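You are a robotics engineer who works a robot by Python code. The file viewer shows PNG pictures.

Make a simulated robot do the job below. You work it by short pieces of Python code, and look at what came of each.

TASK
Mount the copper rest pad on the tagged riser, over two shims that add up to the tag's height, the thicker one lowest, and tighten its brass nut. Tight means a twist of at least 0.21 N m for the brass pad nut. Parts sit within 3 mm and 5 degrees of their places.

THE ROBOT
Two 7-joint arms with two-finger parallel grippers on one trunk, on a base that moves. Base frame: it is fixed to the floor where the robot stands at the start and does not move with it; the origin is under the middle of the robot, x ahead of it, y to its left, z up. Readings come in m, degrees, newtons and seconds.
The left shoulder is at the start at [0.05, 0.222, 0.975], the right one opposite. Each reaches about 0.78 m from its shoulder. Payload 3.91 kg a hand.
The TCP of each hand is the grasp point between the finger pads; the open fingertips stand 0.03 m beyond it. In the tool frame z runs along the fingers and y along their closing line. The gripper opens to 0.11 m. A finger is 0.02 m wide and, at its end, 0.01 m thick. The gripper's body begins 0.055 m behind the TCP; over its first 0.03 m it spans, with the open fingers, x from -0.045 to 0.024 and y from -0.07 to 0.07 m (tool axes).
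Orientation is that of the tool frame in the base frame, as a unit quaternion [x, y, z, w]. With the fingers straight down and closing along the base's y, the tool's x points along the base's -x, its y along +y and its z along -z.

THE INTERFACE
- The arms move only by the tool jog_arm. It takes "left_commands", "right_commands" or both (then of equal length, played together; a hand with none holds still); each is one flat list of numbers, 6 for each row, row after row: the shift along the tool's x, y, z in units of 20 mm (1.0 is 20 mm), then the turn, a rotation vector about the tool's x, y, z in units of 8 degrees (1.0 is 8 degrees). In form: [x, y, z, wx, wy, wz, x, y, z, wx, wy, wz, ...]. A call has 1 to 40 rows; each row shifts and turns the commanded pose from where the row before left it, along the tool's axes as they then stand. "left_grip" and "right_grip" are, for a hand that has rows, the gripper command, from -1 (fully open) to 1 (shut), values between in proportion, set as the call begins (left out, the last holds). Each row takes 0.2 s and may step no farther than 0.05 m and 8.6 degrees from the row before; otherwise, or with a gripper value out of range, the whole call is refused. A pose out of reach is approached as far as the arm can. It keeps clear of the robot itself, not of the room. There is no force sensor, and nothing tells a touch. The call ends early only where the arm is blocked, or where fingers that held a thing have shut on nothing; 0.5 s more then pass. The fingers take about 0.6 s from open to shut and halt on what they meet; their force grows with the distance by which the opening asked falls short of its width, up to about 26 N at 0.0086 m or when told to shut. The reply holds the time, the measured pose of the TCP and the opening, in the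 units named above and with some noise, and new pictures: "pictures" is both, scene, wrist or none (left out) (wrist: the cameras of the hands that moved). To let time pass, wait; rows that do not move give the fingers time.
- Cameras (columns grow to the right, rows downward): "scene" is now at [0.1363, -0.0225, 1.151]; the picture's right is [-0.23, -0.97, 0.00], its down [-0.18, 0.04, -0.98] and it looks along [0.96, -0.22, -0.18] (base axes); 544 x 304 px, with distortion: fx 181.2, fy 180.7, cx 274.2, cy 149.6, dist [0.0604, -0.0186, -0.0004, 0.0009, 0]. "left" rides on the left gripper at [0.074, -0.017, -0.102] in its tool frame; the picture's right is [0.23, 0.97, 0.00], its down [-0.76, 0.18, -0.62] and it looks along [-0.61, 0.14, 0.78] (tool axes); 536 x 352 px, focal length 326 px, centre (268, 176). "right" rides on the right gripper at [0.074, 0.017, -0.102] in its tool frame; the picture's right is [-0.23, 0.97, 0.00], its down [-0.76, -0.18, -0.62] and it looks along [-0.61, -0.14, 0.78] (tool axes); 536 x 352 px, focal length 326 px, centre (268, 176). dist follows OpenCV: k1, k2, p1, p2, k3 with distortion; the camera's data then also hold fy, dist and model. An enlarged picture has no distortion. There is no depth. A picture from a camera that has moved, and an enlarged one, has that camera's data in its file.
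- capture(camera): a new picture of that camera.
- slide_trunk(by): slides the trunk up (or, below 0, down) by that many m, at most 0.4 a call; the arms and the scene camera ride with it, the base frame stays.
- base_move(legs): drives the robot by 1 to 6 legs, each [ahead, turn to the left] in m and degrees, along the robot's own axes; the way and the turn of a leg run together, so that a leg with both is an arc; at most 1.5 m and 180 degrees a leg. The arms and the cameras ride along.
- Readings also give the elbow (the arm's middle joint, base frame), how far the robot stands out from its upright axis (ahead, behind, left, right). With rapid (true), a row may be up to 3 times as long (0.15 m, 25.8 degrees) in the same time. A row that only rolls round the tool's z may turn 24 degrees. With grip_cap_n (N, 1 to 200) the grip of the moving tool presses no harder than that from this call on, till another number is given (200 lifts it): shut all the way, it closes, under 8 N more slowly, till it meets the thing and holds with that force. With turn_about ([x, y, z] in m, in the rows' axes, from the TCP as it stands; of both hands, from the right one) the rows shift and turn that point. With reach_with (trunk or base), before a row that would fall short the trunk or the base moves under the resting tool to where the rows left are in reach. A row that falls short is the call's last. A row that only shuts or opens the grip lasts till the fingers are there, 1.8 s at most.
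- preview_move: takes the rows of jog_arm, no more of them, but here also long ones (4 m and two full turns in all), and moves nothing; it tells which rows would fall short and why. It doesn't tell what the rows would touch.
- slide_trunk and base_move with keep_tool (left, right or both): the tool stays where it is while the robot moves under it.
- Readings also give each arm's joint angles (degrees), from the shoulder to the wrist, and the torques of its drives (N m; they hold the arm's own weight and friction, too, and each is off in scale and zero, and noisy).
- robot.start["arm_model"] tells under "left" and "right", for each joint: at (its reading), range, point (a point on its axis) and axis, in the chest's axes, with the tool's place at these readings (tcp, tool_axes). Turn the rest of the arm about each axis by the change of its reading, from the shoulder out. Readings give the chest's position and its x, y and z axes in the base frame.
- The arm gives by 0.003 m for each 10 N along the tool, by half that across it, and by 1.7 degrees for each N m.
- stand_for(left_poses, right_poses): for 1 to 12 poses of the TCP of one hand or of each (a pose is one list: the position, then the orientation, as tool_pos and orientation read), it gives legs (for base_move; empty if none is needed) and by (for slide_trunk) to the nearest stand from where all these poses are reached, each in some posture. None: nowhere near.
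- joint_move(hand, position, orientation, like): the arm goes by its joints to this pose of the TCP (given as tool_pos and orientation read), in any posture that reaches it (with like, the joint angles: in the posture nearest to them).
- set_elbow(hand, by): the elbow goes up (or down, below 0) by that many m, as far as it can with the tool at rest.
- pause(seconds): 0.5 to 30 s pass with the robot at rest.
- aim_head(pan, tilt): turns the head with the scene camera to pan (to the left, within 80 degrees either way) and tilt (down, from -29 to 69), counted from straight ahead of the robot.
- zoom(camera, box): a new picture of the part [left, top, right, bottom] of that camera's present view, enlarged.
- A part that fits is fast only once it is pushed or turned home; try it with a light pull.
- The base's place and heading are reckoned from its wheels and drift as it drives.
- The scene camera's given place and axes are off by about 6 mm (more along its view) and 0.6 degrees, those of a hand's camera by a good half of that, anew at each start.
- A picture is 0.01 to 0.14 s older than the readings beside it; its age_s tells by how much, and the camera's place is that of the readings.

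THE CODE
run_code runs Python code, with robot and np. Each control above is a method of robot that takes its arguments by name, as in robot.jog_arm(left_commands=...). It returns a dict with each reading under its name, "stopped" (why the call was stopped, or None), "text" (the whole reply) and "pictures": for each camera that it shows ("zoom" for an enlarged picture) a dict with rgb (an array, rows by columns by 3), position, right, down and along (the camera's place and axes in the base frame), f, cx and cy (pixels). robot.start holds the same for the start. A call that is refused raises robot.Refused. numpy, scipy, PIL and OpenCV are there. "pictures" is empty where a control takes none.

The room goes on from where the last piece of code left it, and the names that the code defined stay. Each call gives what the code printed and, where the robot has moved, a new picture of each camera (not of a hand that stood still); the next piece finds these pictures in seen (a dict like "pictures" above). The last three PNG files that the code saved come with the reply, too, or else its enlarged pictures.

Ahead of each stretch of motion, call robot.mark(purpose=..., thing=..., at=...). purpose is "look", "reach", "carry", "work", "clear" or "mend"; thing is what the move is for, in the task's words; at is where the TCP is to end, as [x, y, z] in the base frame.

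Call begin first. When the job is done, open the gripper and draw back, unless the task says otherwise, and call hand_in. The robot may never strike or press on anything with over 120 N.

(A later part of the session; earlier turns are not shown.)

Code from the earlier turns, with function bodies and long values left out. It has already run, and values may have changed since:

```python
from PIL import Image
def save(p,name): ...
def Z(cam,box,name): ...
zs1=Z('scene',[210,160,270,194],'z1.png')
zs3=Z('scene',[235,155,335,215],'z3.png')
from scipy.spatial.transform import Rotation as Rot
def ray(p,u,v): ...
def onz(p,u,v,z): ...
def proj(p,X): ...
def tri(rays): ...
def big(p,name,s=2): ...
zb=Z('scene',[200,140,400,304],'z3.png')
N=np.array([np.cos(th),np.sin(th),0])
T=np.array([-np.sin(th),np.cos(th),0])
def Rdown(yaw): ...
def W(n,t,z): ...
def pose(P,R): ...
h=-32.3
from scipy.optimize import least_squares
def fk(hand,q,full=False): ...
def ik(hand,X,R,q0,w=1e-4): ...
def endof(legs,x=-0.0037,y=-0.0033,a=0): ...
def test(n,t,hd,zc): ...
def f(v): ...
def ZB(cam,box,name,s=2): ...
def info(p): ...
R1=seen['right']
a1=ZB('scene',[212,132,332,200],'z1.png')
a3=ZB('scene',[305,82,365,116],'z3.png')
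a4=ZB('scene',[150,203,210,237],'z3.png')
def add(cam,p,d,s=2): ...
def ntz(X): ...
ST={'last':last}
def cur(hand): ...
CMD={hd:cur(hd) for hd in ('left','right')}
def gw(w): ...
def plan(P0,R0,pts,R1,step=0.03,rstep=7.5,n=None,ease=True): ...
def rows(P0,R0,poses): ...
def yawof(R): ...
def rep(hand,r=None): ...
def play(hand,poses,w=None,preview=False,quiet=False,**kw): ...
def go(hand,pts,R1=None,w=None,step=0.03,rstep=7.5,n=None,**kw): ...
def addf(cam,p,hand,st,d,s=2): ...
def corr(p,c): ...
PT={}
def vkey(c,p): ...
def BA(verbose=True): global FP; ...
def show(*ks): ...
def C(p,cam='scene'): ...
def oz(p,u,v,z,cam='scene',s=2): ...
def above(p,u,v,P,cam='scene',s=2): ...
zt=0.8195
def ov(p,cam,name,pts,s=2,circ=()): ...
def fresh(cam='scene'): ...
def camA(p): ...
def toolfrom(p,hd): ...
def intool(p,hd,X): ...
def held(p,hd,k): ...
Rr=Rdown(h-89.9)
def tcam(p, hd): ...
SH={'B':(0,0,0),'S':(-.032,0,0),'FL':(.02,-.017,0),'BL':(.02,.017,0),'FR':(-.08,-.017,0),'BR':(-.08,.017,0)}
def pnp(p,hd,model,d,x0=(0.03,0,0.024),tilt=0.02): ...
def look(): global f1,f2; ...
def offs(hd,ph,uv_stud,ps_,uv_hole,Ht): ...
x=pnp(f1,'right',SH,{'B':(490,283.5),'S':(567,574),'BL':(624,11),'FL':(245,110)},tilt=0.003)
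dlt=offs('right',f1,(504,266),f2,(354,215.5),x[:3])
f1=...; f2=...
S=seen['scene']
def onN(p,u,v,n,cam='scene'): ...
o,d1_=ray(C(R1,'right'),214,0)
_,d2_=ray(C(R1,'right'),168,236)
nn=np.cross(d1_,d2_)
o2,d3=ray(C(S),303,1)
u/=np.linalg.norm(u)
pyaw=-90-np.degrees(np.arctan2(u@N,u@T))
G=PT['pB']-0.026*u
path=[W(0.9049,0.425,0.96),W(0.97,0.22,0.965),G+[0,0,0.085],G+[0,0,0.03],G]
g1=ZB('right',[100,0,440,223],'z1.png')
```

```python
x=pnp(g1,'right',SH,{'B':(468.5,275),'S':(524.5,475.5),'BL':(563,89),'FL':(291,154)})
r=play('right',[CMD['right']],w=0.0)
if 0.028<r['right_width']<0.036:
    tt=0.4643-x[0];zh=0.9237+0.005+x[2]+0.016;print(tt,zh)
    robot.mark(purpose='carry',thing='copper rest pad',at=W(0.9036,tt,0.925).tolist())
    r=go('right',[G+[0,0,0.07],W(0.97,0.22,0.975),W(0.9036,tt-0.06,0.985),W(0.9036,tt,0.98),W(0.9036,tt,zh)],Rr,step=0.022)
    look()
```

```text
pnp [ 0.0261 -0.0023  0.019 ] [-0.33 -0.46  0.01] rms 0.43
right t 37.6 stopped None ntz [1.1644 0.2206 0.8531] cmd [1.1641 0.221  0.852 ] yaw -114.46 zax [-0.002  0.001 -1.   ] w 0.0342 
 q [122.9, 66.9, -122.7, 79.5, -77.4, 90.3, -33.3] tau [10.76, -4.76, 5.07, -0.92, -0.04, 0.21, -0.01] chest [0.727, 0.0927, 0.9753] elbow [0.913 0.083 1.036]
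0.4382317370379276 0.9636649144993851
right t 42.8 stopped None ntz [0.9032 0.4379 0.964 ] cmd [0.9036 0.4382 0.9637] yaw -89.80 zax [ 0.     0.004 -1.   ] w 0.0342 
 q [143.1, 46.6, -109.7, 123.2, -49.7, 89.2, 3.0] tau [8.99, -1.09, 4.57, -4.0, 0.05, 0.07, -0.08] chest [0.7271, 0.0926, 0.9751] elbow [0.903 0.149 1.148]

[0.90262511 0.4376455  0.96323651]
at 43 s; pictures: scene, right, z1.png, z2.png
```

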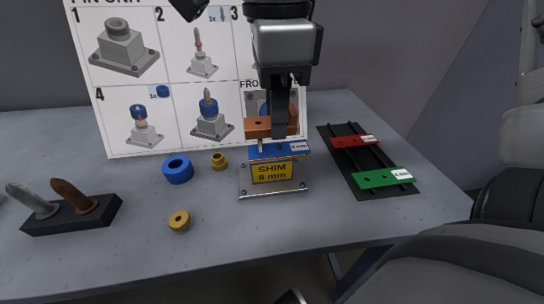

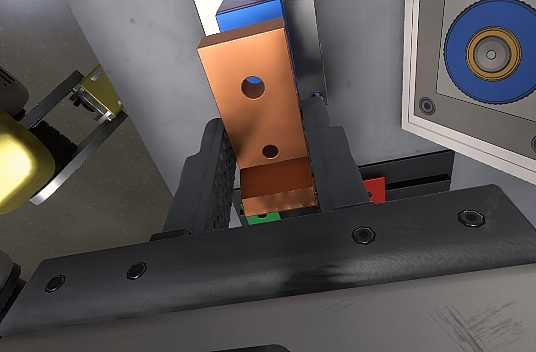

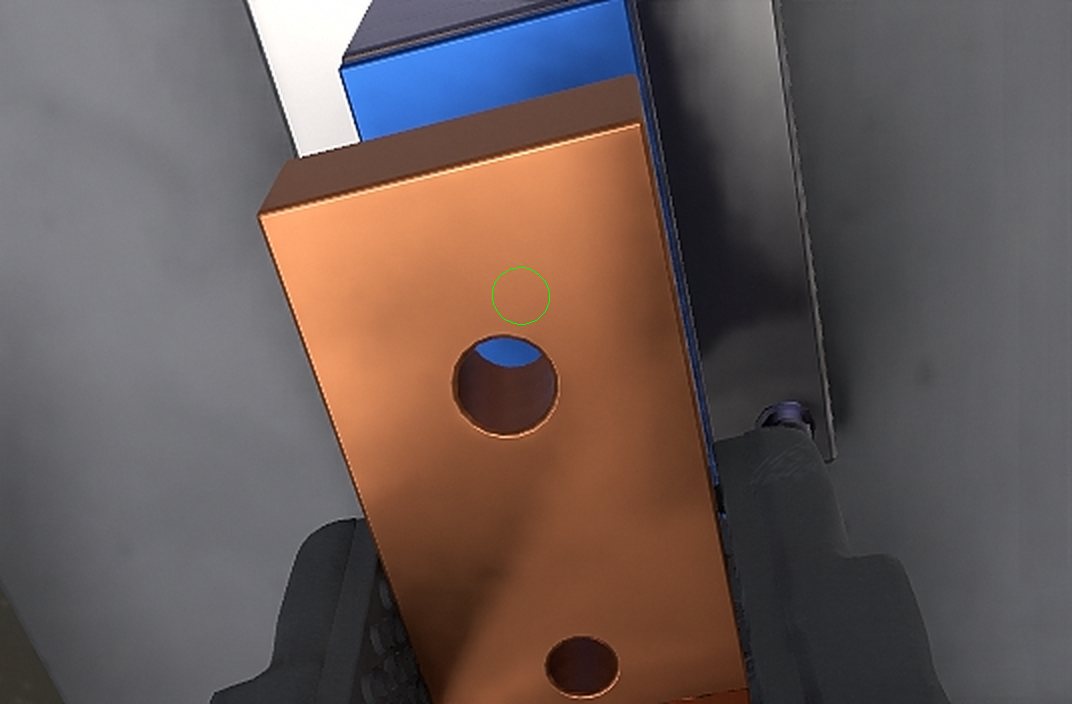

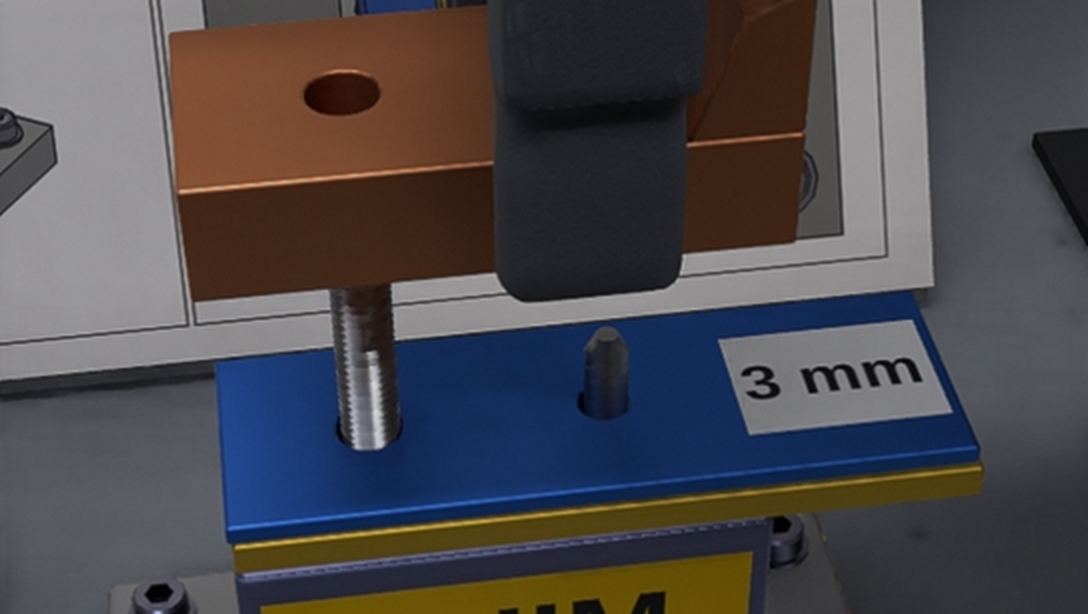

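```python
SH['FLb']=(.02,-.017,.016);SH['BLb']=(.02,.017,.016)
x=pnp(f1,'right',SH,{'B':(505.5,385.5),'S':(582,667),'BL':(641,124),'FL':(257,216),'FLb':(288,160),'BLb':(636,73)})
print('dowel now',ntz(oz(f2,608,333,PT['dowT'][2])),ntz(PT['dowT']))
sh=oz(f2,608,333,PT['dowT'][2])-PT['dowT']
ref=oz(f2,227,529,0.8917);print('ref',ntz(ref),ntz(oz(f2,215,364,0.8917)),ntz(oz(f1,341,69,.8917,'right')))
_,R=toolfrom(f1,'right');o,d=ray(tcam(f1,'right'),341/2,69/2)
H,e=tri([(ref+R.apply(x[:3]-o),R.apply(d)),ray(C(f2),342.5/2,92.5/2)]);print((ntz(H-PT['studT']-sh)*1000).round(2),e)
for uv in ((178,191),(804,134),(170,33)): print(ntz(oz(f2,*uv,H[2])-sh))
for uv in ((193,301),(796,241)): print(ntz(oz(f2,*uv,H[2]-0.016)-sh))
```

```text
pnp [ 0.0261 -0.0004  0.0174] [-0.96  0.08 -0.09] rms 0.67
dowel now [0.9038566  0.43191039 0.90378126] [0.90347571 0.43199487 0.90378126]
ref [0.88667937 0.48439516 0.8917    ] [0.91991199 0.48474493 0.8917    ] [0.88595589 0.48366531 0.8917    ]
[-0.82  0.49 21.99] [8.338360542060132e-05, 8.338360542052954e-05]
[0.88544184 0.48456945 0.94569077]
[0.88561567 0.41278949 0.94569077]
[0.91897685 0.48477111 0.94569077]
[0.88576556 0.48465559 0.92969077]
[0.88630461 0.41237291 0.92969077]
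at 43 s; pictures: none, as the robot has not moved
```

```python
ps=[(W(0.9040,0.4378,z),Rr) for z in (0.9625,0.9605,0.9585,0.9565,0.954,0.951,0.947,0.943,0.940,0.9375,0.935,0.932,0.929,0.9265,0.925,0.9245)]
r=play('right',ps)
f1=ZB('right',[180,0,340,160],'z1.png');f2=ZB('scene',[230,122,320,173],'z2.png')
```

```text
right t 46.3 stopped None ntz [0.9033 0.4369 0.9262] cmd [0.904  0.4378 0.9245] yaw -89.80 zax [ 0.001  0.002 -1.   ] w 0.0342 
 q [140.1, 47.4, -112.8, 127.9, -54.7, 83.9, 4.8] tau [7.16, -1.46, 3.42, -2.6, 0.03, -0.1, -0.15] chest [0.7267, 0.0918, 0.9749] elbow [0.912 0.15  1.136]
at 46 s; pictures: scene, right, z1.png, z2.png
```

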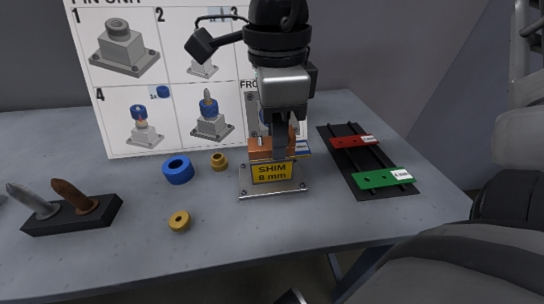

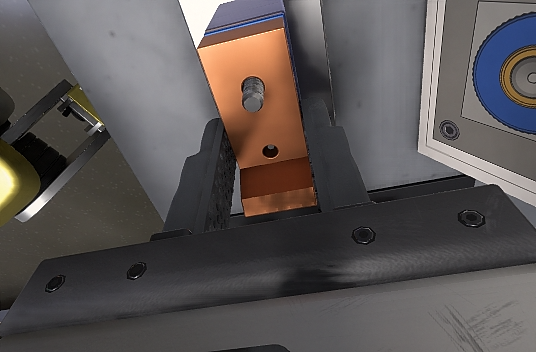

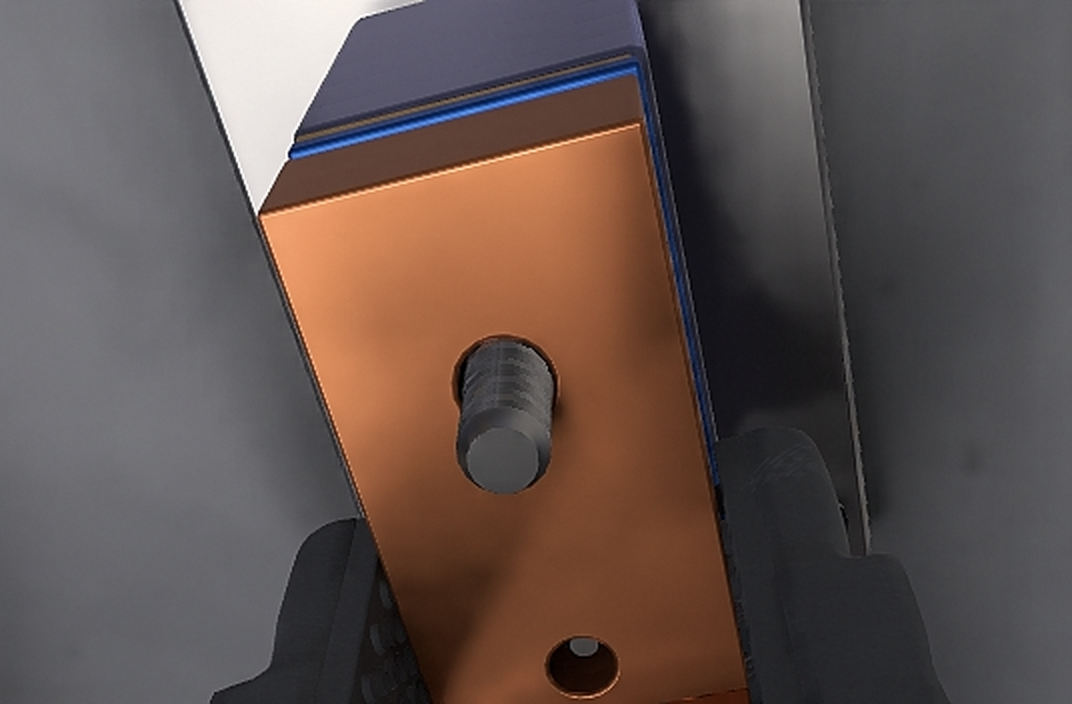

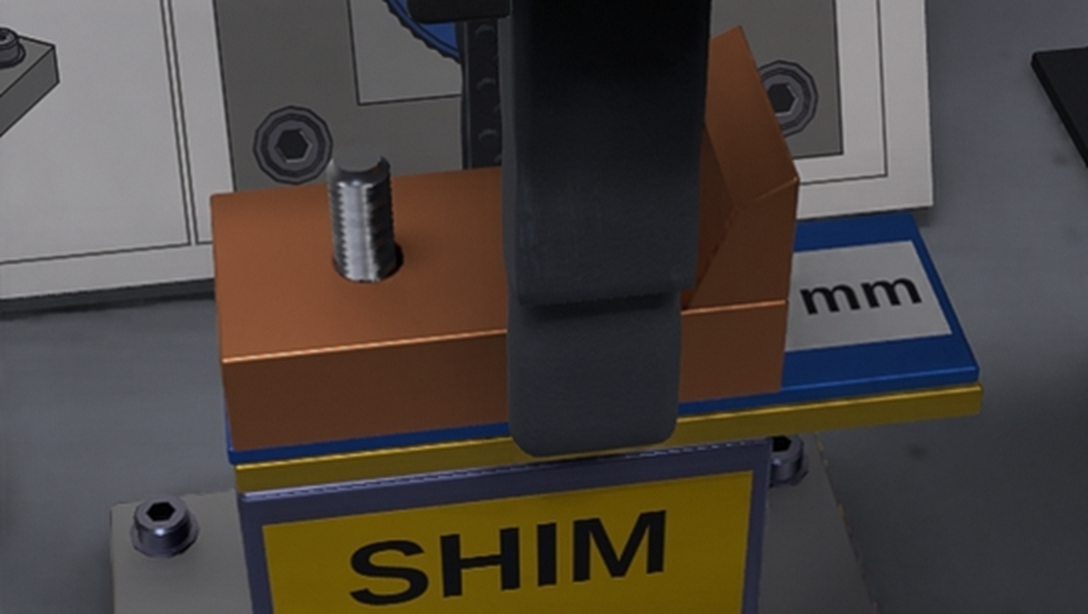

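```python
Nn=oz(a4,516,285,0.8365);print(ntz(Nn))
pn=[W(0.904,0.4378,0.975),W(0.88,0.52,0.985),np.r_[Nn[:2],0.95],np.r_[Nn[:2],0.895]]
for yw in (-30,0,30):
    print(yw);go('right',pn,Rdown(h+yw),preview=True)
Image.fromarray(zs1['rgb'][160:240,55:155]).resize((1000,800),Image.LANCZOS).save('z1.png')
```

```text
[0.83556219 0.59288917 0.8365    ]
-30
every row is in reach
0
every row is in reach
30
every row is in reach
at 46 s; pictures: scene, z1.png
```

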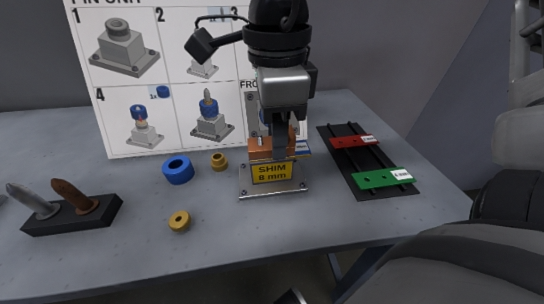

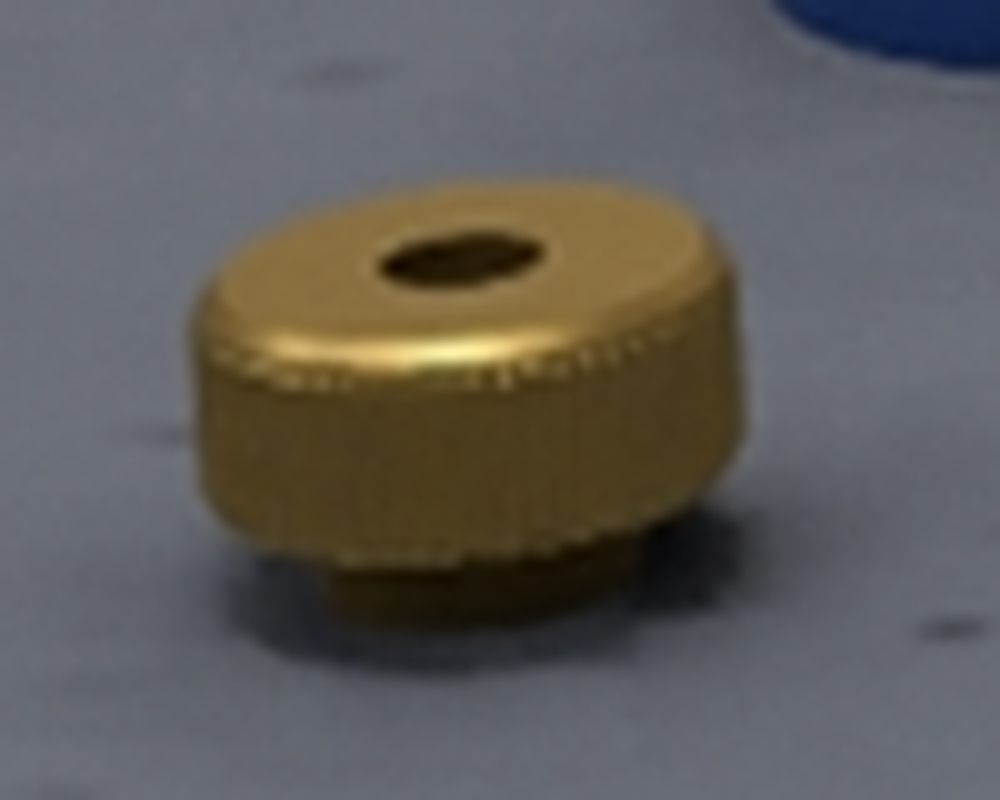

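```python
robot.mark(purpose='clear',thing='copper rest pad',at=CMD['right'][0].tolist())
r=play('right',[CMD['right']],w=0.048)
Nn=oz(a4,516,285,0.8375)
robot.mark(purpose='reach',thing='brass pad nut',at=np.r_[Nn[:2],0.853].tolist())
P0,R0=CMD['right']
pn=[W(0.904,0.4378,0.985),W(0.88,0.51,0.985),np.r_[Nn[:2],0.95],np.r_[Nn[:2],0.885]]
ps=plan(P0,R0,pn,R0,n=17);us=np.clip((np.arange(1,18)-4)/12,0,1)
ps=[(p,Rdown(h-89.9*(1-u))) for (p,_),u in zip(ps,us)];print([(ntz(p).round(3).tolist(),round(yawof(R))) for p,R in ps[:7]])
r=play('right',ps)
g1=ZB('right',[170,0,400,151],'z1.png');g2=ZB('scene',[230,122,320,173],'z2.png');g3=ZB('scene',[130,185,230,241],'z3.png')
```

```text
right t 46.9 stopped None ntz [0.9031 0.4375 0.9235] cmd [0.904  0.4378 0.9245] yaw -89.80 zax [-0.001  0.003 -1.   ] w 0.0477 
 q [139.8, 47.4, -113.0, 128.0, -54.9, 83.7, 4.9] tau [8.67, -1.57, 3.87, -2.57, -0.05, 0.02, -0.05] chest [0.7267, 0.0918, 0.9748] elbow [0.913 0.153 1.137]
[([0.904, 0.438, 0.931], -90), ([0.904, 0.438, 0.943], -90), ([0.904, 0.439, 0.962], -90), ([0.901, 0.447, 0.978], -90), ([0.896, 0.463, 0.984], -82), ([0.89, 0.481, 0.985], -75), ([0.883, 0.498, 0.983], -67)]
right t 50.8 stopped None ntz [0.833  0.5907 0.8846] cmd [0.835  0.5924 0.885 ] yaw 0.14 zax [ 0.003  0.003 -1.   ] w 0.0477 
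 q [119.7, 14.4, -97.0, 114.2, -63.3, 79.6, -61.4] tau [11.05, 1.89, 4.83, -2.01, 0.06, 0.03, -0.07] chest [0.7267, 0.0918, 0.9751] elbow [0.954 0.334 1.12 ]
at 51 s; pictures: scene, right, z1.png, z2.png, z3.png
```

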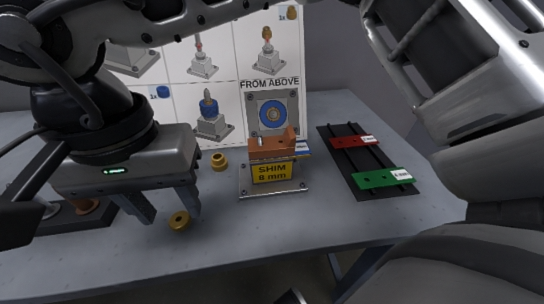

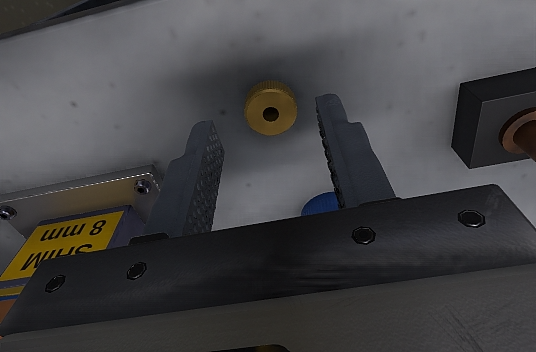

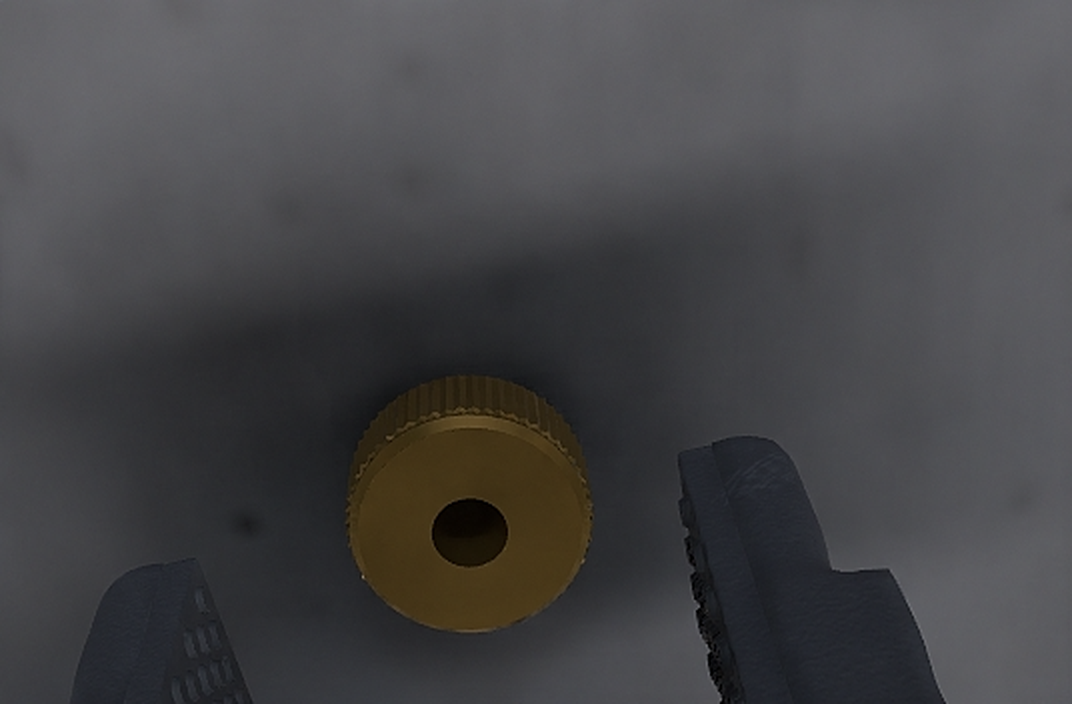

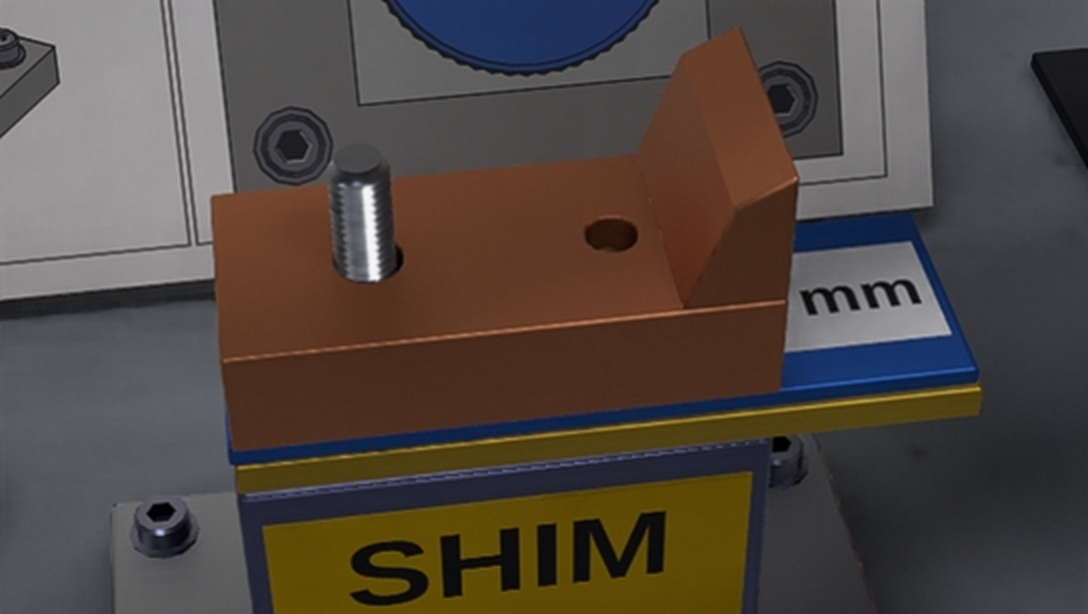

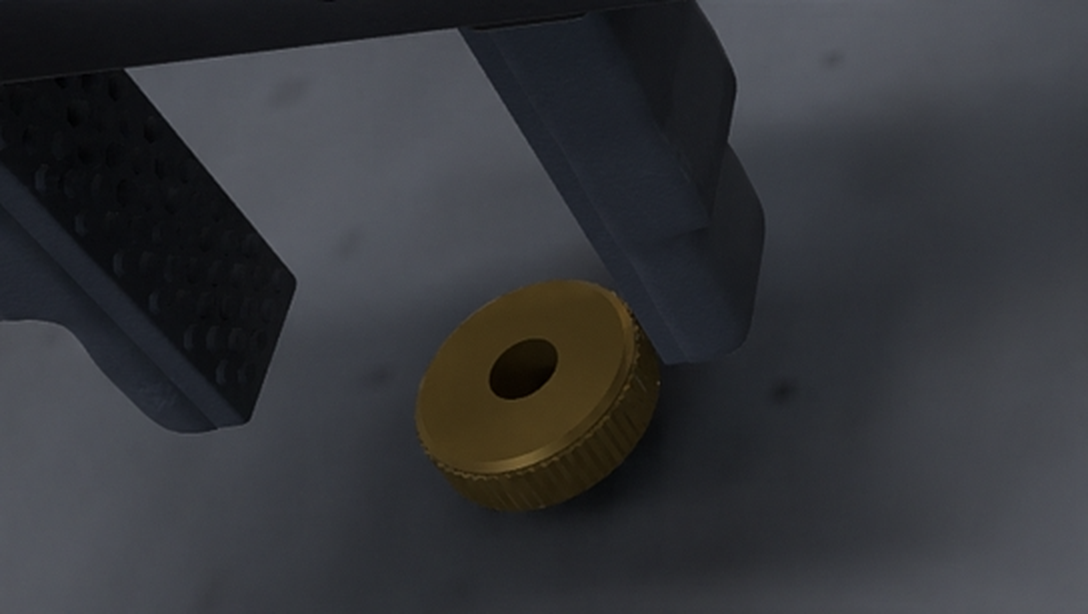

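```python
X,e=tri([ray(C(g1,'right'),469.5/2,532.5/2),ray(C(g3),523.5/2,369/2)]);print(ntz(X),e,intool(g1,'right',X),ntz(toolfrom(g1,'right')[0]))
def tz(p,u,v,z,hd='right'): return onz(tcam(p,hd),u/2,v/2,z)
for z in (0.046,0.047,0.048):
    print(tz(g1,469.5,532.5,z).round(4),np.linalg.norm(tz(g1,346,522,z+.0015)-tz(g1,594,520,z+.0015)),np.linalg.norm(tz(g1,431.5,533,z)-tz(g1,508,532,z)))
X,e=tri([ray(C(g1,'right'),247/2,523/2),ray(C(g3),783/2,392/2)]);print('spot',ntz(X),e,ntz(oz(g1,247,523,zt,'right')),ntz(oz(g3,783,392,zt)))
print(ntz(oz(g3,523.5,369,.8375)),[ntz(oz(g3,*uv,0.8546)).round(4) for uv in ((297,281),(249,422),(664,362))])
```

```text
[0.83622835 0.59313356 0.83612495] [0.00043827438526753657, 0.0004382743852675362] [-0.00227737  0.00095622  0.04767148] [0.83387217 0.59205149 0.88378991]
[-0.0019  0.0011  0.046 ] 0.028372787795471612 0.008714194680002446
[-0.0024  0.001   0.047 ] 0.028553454852489186 0.008770218444446762
[-0.0029  0.0008  0.048 ] 0.028734121909506773 0.00882624220889108
spot [0.83790228 0.56396478 0.81813453] [0.0004322961966289391, 0.0004322961966288913] [0.83772685 0.56420635 0.8195    ] [0.83663423 0.56350056 0.8195    ]
[0.8348939  0.59243995 0.8375    ] [array([0.8416, 0.6164, 0.8546]), array([0.8224, 0.6161, 0.8546]), array([0.823 , 0.5671, 0.8546])]
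at 51 s; pictures: none, as the robot has not moved
```

```python
Rn=Rdown(h)
r=go('right',[W(0.8364,0.5930,0.87),W(0.8364,0.5930,0.853)],Rn,w=0.04,step=0.01)
g1=ZB('right',[180,70,380,201],'z1.png');print(ntz(toolfrom(g1,'right')[0]));g3=ZB('scene',[130,190,230,246],'z3.png')
```

```text
right t 52.3 stopped None ntz [0.8365 0.5916 0.854 ] cmd [0.8364 0.593  0.853 ] yaw 0.14 zax [ 0.003  0.003 -1.   ] w 0.0398 
 q [116.6, 13.7, -100.1, 115.6, -67.9, 76.4, -59.9] tau [10.76, 1.77, 4.88, -1.6, 0.04, 0.05, -0.06] chest [0.7267, 0.0918, 0.9751] elbow [0.962 0.341 1.106]
[0.83472617 0.5920842  0.85201999]
at 52 s; pictures: scene, right, z1.png, z3.png
```

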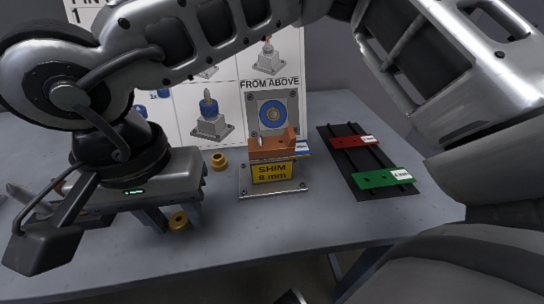

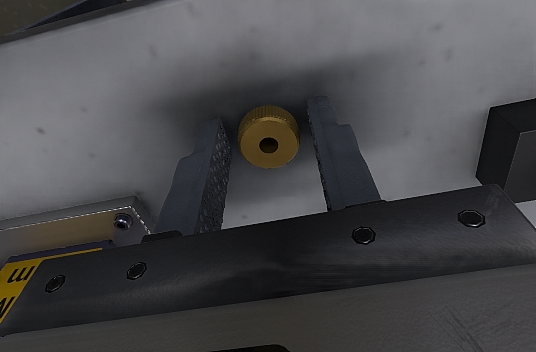

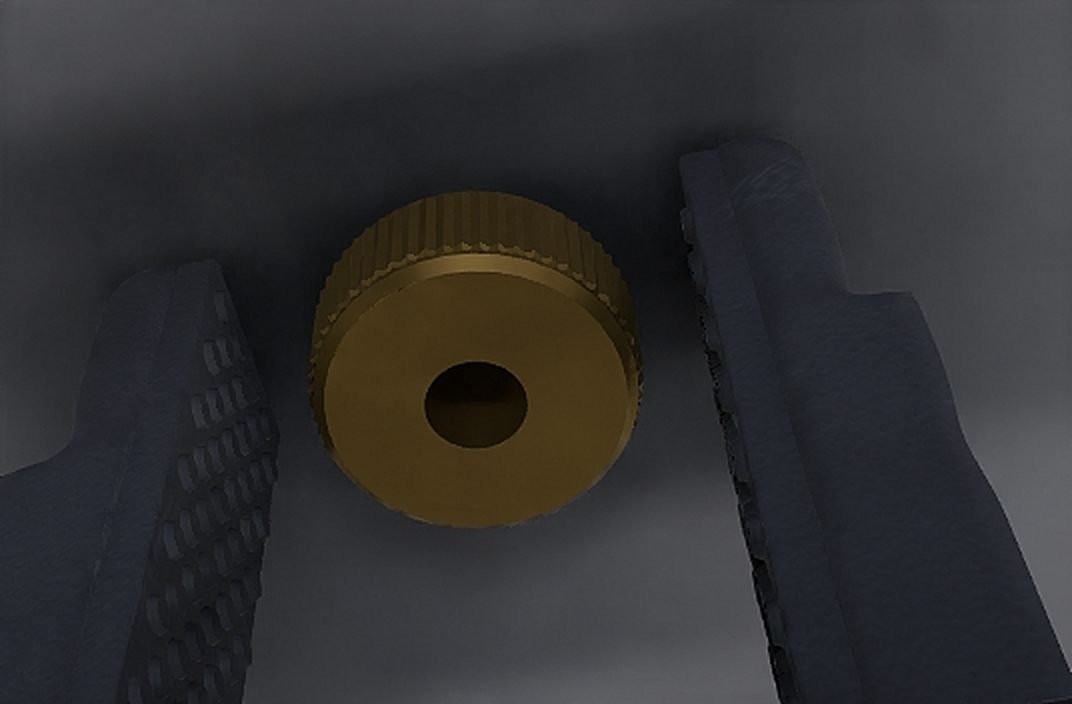

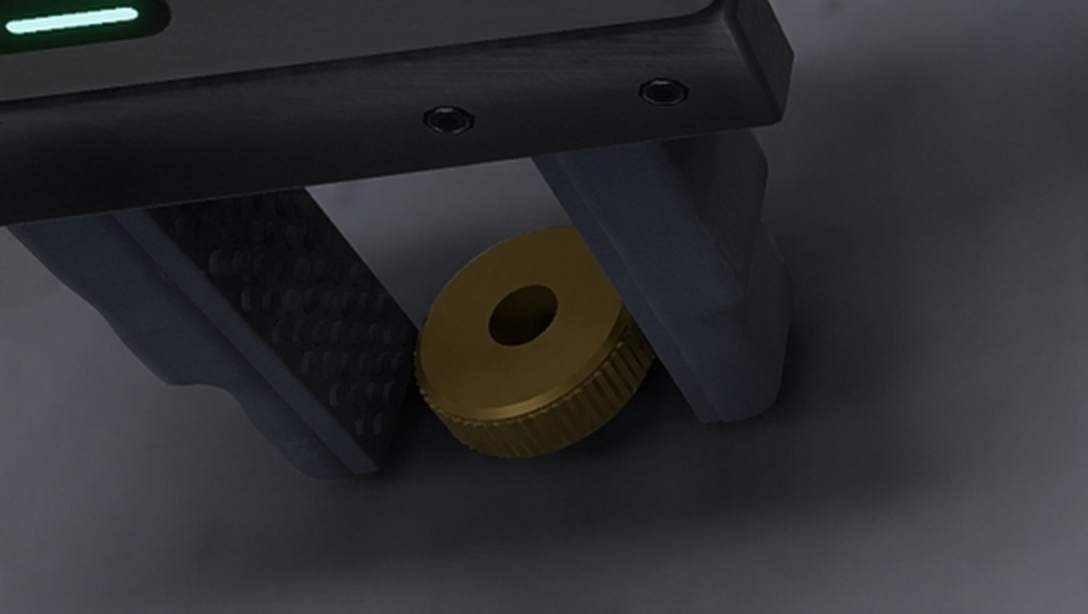

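```python
for z in (0.015,0.016,0.017): print(tz(g1,476,404.5,z).round(4),np.linalg.norm(tz(g1,309,390,z+.0015)-tz(g1,644,385,z+.0015)))
r=play('right',[CMD['right']],w=0.0)
if 0.024<r['right_width']<0.031:
    Rs=Rdown(h+40)
    robot.mark(purpose='carry',thing='brass pad nut',at=W(0.9036,0.4641,0.95).tolist())
    r=go('right',[W(0.8364,0.5930,0.90),W(0.855,0.56,0.98),W(0.9036,0.4641,0.985),W(0.9036,0.4641,0.9625)],Rs,step=0.02)
    f1=ZB('right',[150,30,390,188],'z1.png');print(ntz(toolfrom(f1,'right')[0]));f2=ZB('scene',[220,113,320,169],'z2.png')
```

```text
[-0.001  0.     0.015] 0.028586167533258627
[-0.0016 -0.0001  0.016 ] 0.028812961580016085
[-0.0023 -0.0002  0.017 ] 0.02903975562677354
right t 52.9 stopped None ntz [0.8364 0.5916 0.8539] cmd [0.8364 0.593  0.853 ] yaw 0.14 zax [ 0.003  0.003 -1.   ] w 0.0267 
 q [116.6, 13.7, -100.2, 115.7, -67.9, 76.4, -59.9] tau [10.86, 1.91, 4.81, -1.73, 0.12, 0.1, -0.08] chest [0.7267, 0.0918, 0.9751] elbow [0.962 0.341 1.106]
right t 56.4 stopped None ntz [0.9018 0.462  0.9638] cmd [0.9036 0.4641 0.9625] yaw 40.45 zax [-0.002 -0.001 -1.   ] w 0.0267 
 q [119.0, 43.3, -83.5, 120.3, -57.8, 101.1, -115.6] tau [10.17, -0.1, 4.37, -2.87, 0.17, 0.07, -0.09] chest [0.7266, 0.0918, 0.9746] elbow [0.955 0.189 1.087]
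[0.90170105 0.46348283 0.96314822]
at 56 s; pictures: scene, right, z1.png, z2.png
```

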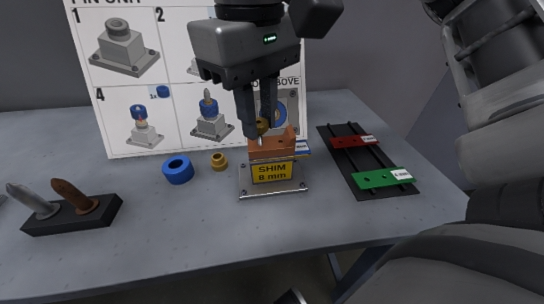

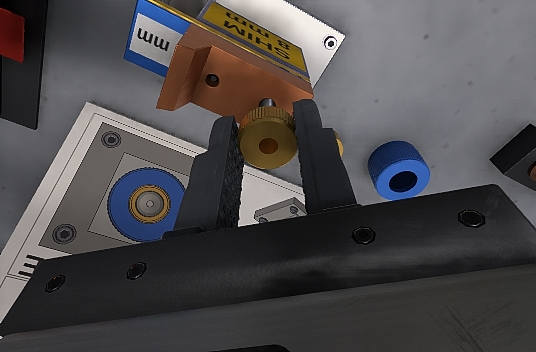

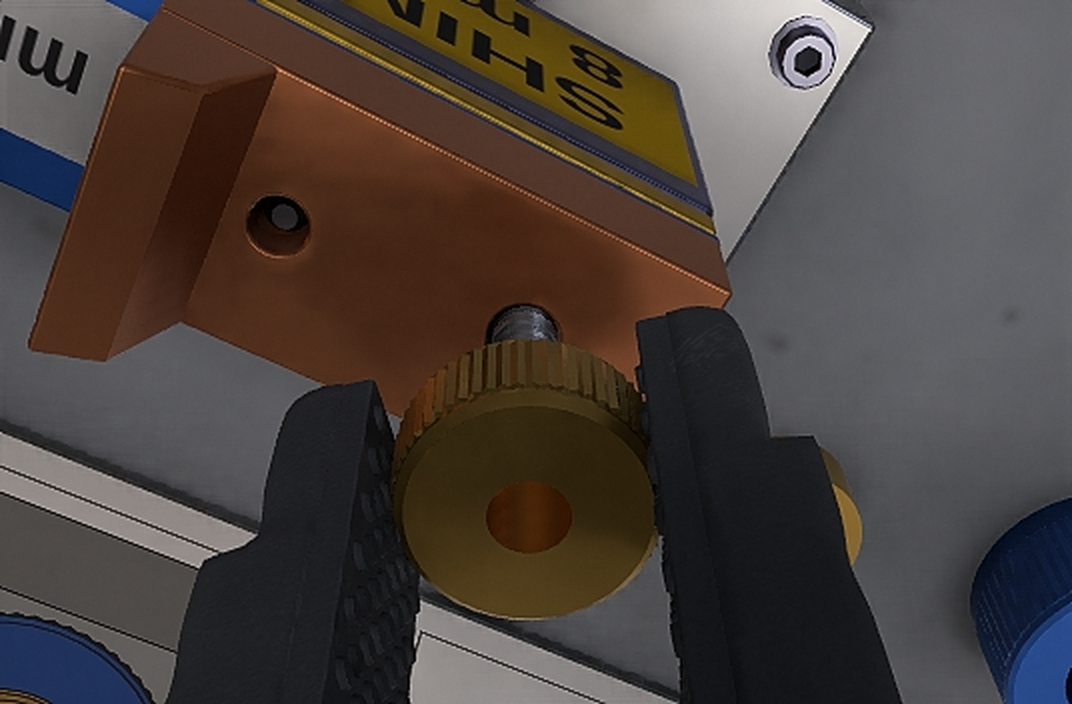

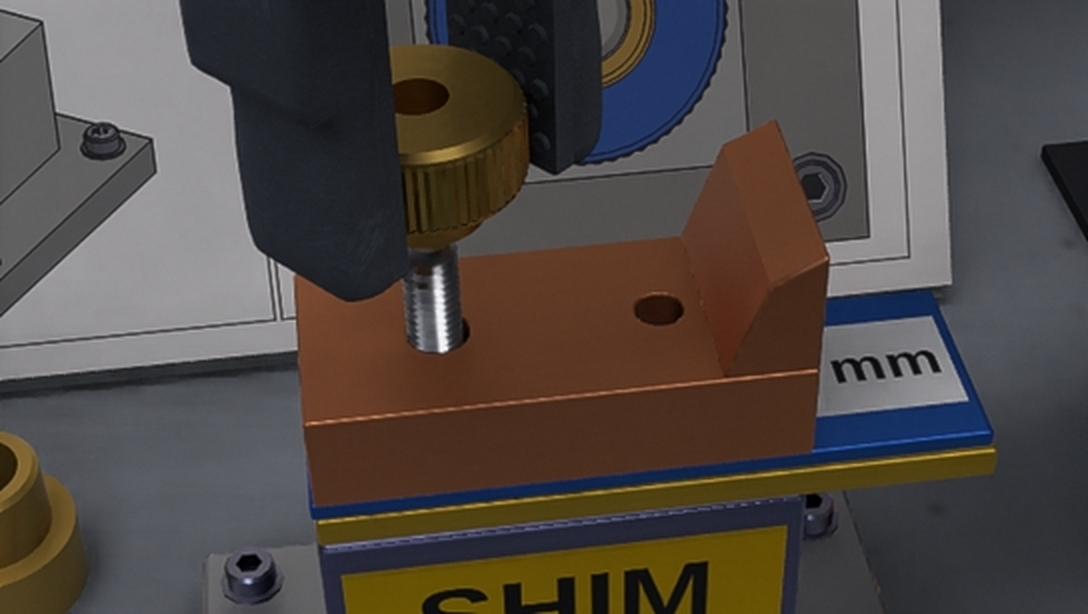

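```python
zp=0.9077
refs=[(oz(f2,304,424,zp),(731,293)),(oz(f2,658,309,zp),(279,226)),(PT['dowT'],(284,216)),(oz(f2,828,257,zp+.0194),(121,68)),(oz(f2,776,121,zp+.0194),(29,349)),(oz(a1,290,531,0.8355),(806,61))]
for X,uv in refs: print(ntz(X).round(4),ntz(oz(f1,*uv,X[2],'right')).round(4))
print('stud by g2',ntz(oz(g2,359,159,PT['studT'][2])),'pad FL by g2',ntz(oz(g2,222,360,zp)),ntz(oz(g2,611,234,zp)))
P,R=toolfrom(f1,'right');q=tcam(f1,'right')
for zn in (0.014,0.015,0.016):
    nt=tz(f1,529,517,zn)
    f=lambda x:np.r_[np.concatenate([proj(q,R.inv().apply(X-x))[0]-np.array(uv)/2 for X,uv in refs[:5]]),3*(proj(C(f2),x+R.apply(nt))[0]-np.array([416,96])/2)]
    s=least_squares(f,P);print(zn,nt.round(4),ntz(s.x).round(4),(ntz(s.x+R.apply(nt)-PT['studT'])*1000).round(2),np.sqrt(np.mean(s.fun**2)).round(2))
f3=ZB('right',[225,85,315,175],'z1.png');f4=ZB('scene',[235,116,291,148],'z2.png')
```

```text
[0.8862 0.4837 0.9077] [0.8861 0.4835 0.9077]
[0.9034 0.4317 0.9077] [0.9034 0.4316 0.9077]
[0.9035 0.432  0.9038] [0.9036 0.4318 0.9038]
[0.8873 0.4117 0.9271] [0.887  0.4115 0.9271]
[0.9203 0.4116 0.9271] [0.9205 0.4116 0.9271]
[0.8705 0.4987 0.8355] [0.8715 0.4982 0.8355]
stud by g2 [0.90353126 0.46411658 0.92370285] pad FL by g2 [0.88621053 0.48361067 0.9077    ] [0.90327165 0.43164362 0.9077    ]
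0.014 [-0.0007 -0.0001  0.014 ] [0.9022 0.4638 0.9619] [-0.56  0.05 24.23] 1.17
0.015 [-0.0013 -0.0002  0.015 ] [0.9019 0.4637 0.9627] [-0.3   0.18 24.03] 0.66
0.016 [-0.002  -0.0004  0.016 ] [0.9016 0.4635 0.9635] [-0.04  0.3  23.84] 0.89
at 56 s; pictures: z1.png, z2.png
```

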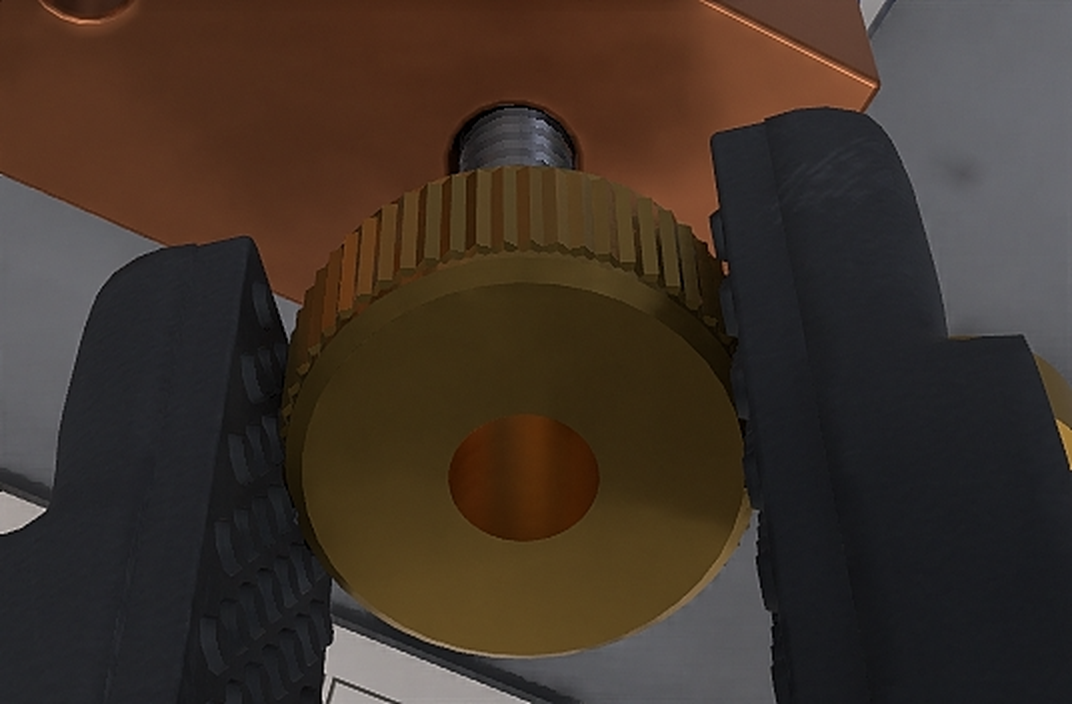

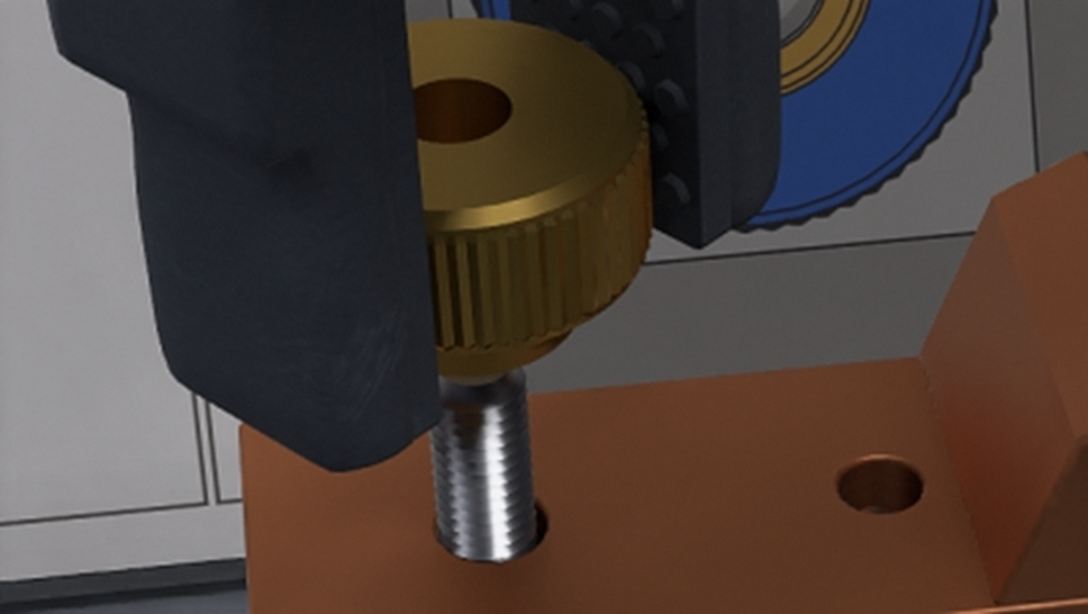

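```python
NT=np.array([-0.0013,-0.0002,0.015])
ps=[(W(0.9034,0.4640,z),Rs) for z in (0.961,0.959,0.957,0.9555,0.954,0.9525,0.951)]
r=play('right',ps)
def nutlook():
    global f3,f4
    f3=ZB('right',[225,85,315,175],'z1.png');f4=ZB('scene',[235,119,291,151],'z2.png');print(ntz(toolfrom(f3,'right')[0]).round(4))
    print({z:(proj(C(f4),np.r_[PT['studT'][:2],z])[0]*2).round(0).tolist() for z in (0.9417,0.9357,0.9307,0.9257)})
nutlook()
```

```text
right t 57.9 stopped None ntz [0.9021 0.4638 0.9592] cmd [0.9034 0.464  0.951 ] yaw 40.21 zax [ 0.004  0.005 -1.   ] w 0.0267 
 q [118.1, 43.4, -83.6, 121.1, -59.0, 100.3, -115.2] tau [4.56, -0.49, 0.46, 0.53, 0.15, 0.16, -0.04] chest [0.7262, 0.0922, 0.9749] elbow [0.958 0.184 1.083]
[0.902  0.4643 0.9579]
{0.9417: [462.0, 119.0], 0.9357: [467.0, 184.0], 0.9307: [471.0, 237.0], 0.9257: [475.0, 289.0]}
at 58 s; pictures: scene, right, z1.png, z2.png
```

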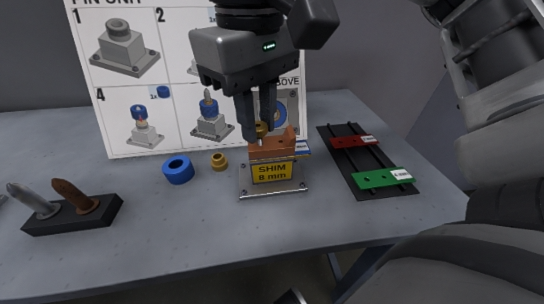

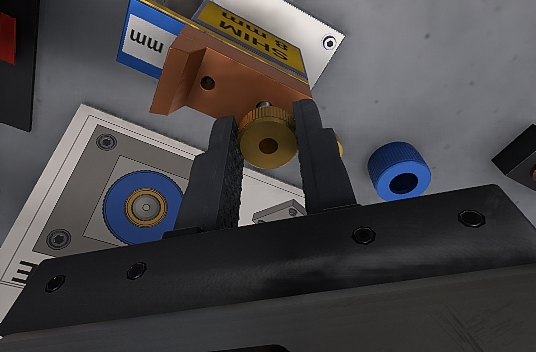

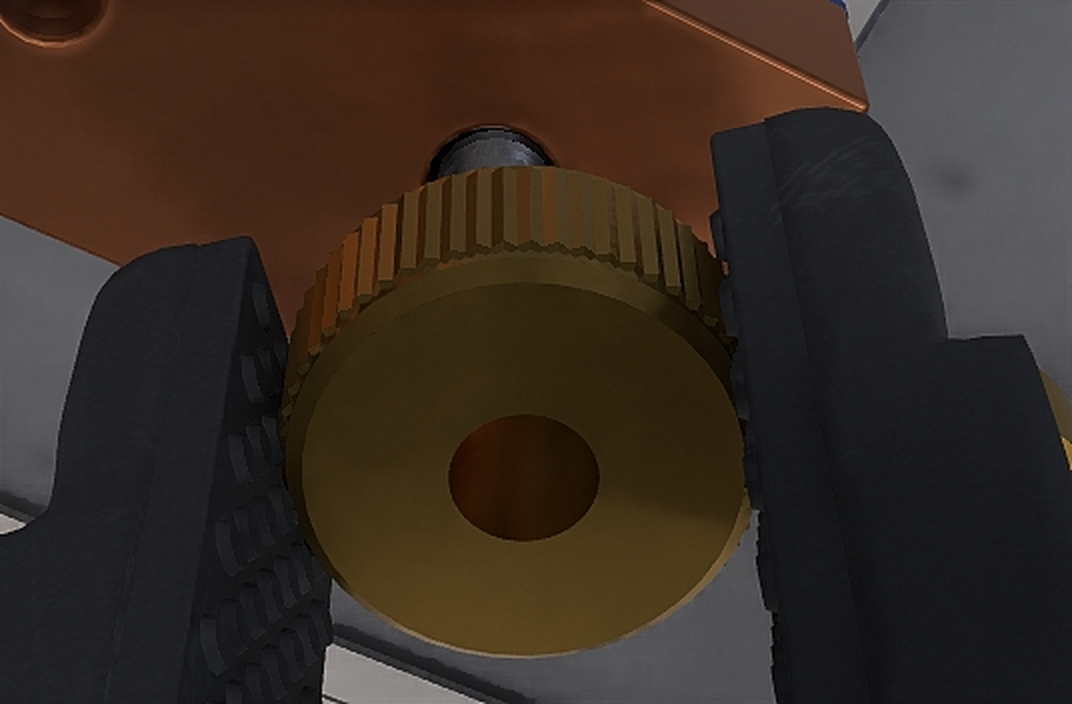

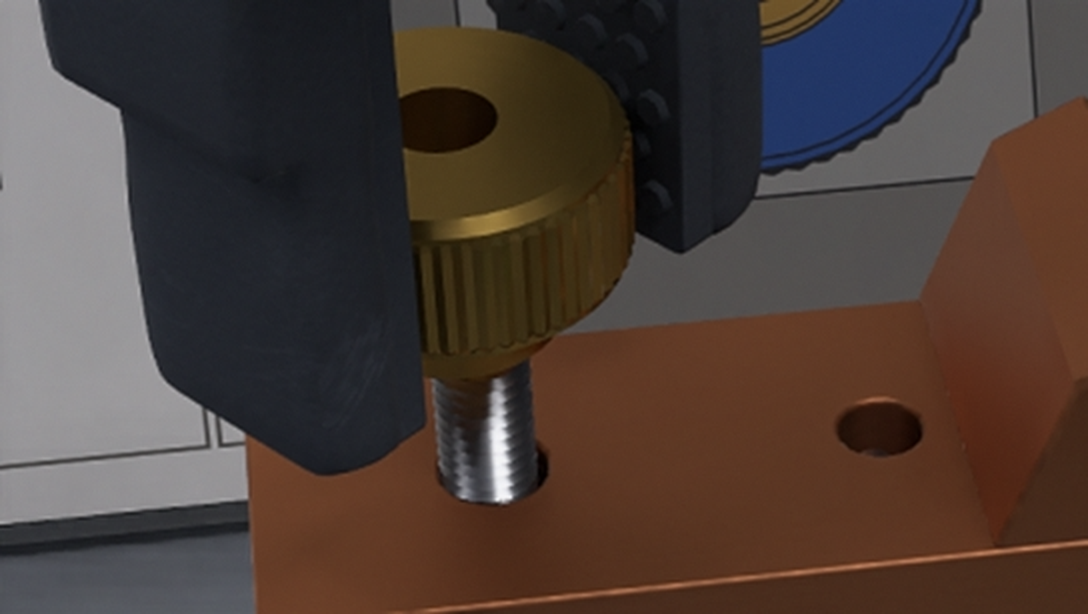

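```python
fh0=f1;fs0=f2   # reference pictures at the hover
f1=ZB('right',[150,30,390,188],'z1.png');f2=ZB('scene',[220,113,320,169],'z2.png')
def J(hand,q):
    X,A=fk(hand,q);M=[]
    for i in range(7):
        d=np.zeros(7);d[i]=0.01;X2,A2=fk(hand,np.array(q)+d);M.append(np.r_[X2-X,Rot.from_matrix(A2@A.T).as_rotvec()]/np.radians(0.01))
    return np.array(M).T
def wrench(r,tau0):
    w=np.linalg.lstsq(J('right',r['right_joint angles']).T,np.array(r['right_joint torques'])-tau0,rcond=None)[0];A=np.array(r['chest axes']).T
    return ntz(A@w[:3]).round(1),ntz(A@w[3:]).round(2)
TAU0=np.array([10.17,-0.1,4.37,-2.87,0.17,0.07,-0.09]);print(wrench(ST['last'],TAU0))
```

```text
(array([ -1.2,  -3. , -21.2]), array([ 0.75, -0.1 ,  0.13]))
at 58 s; pictures: z1.png, z2.png
```

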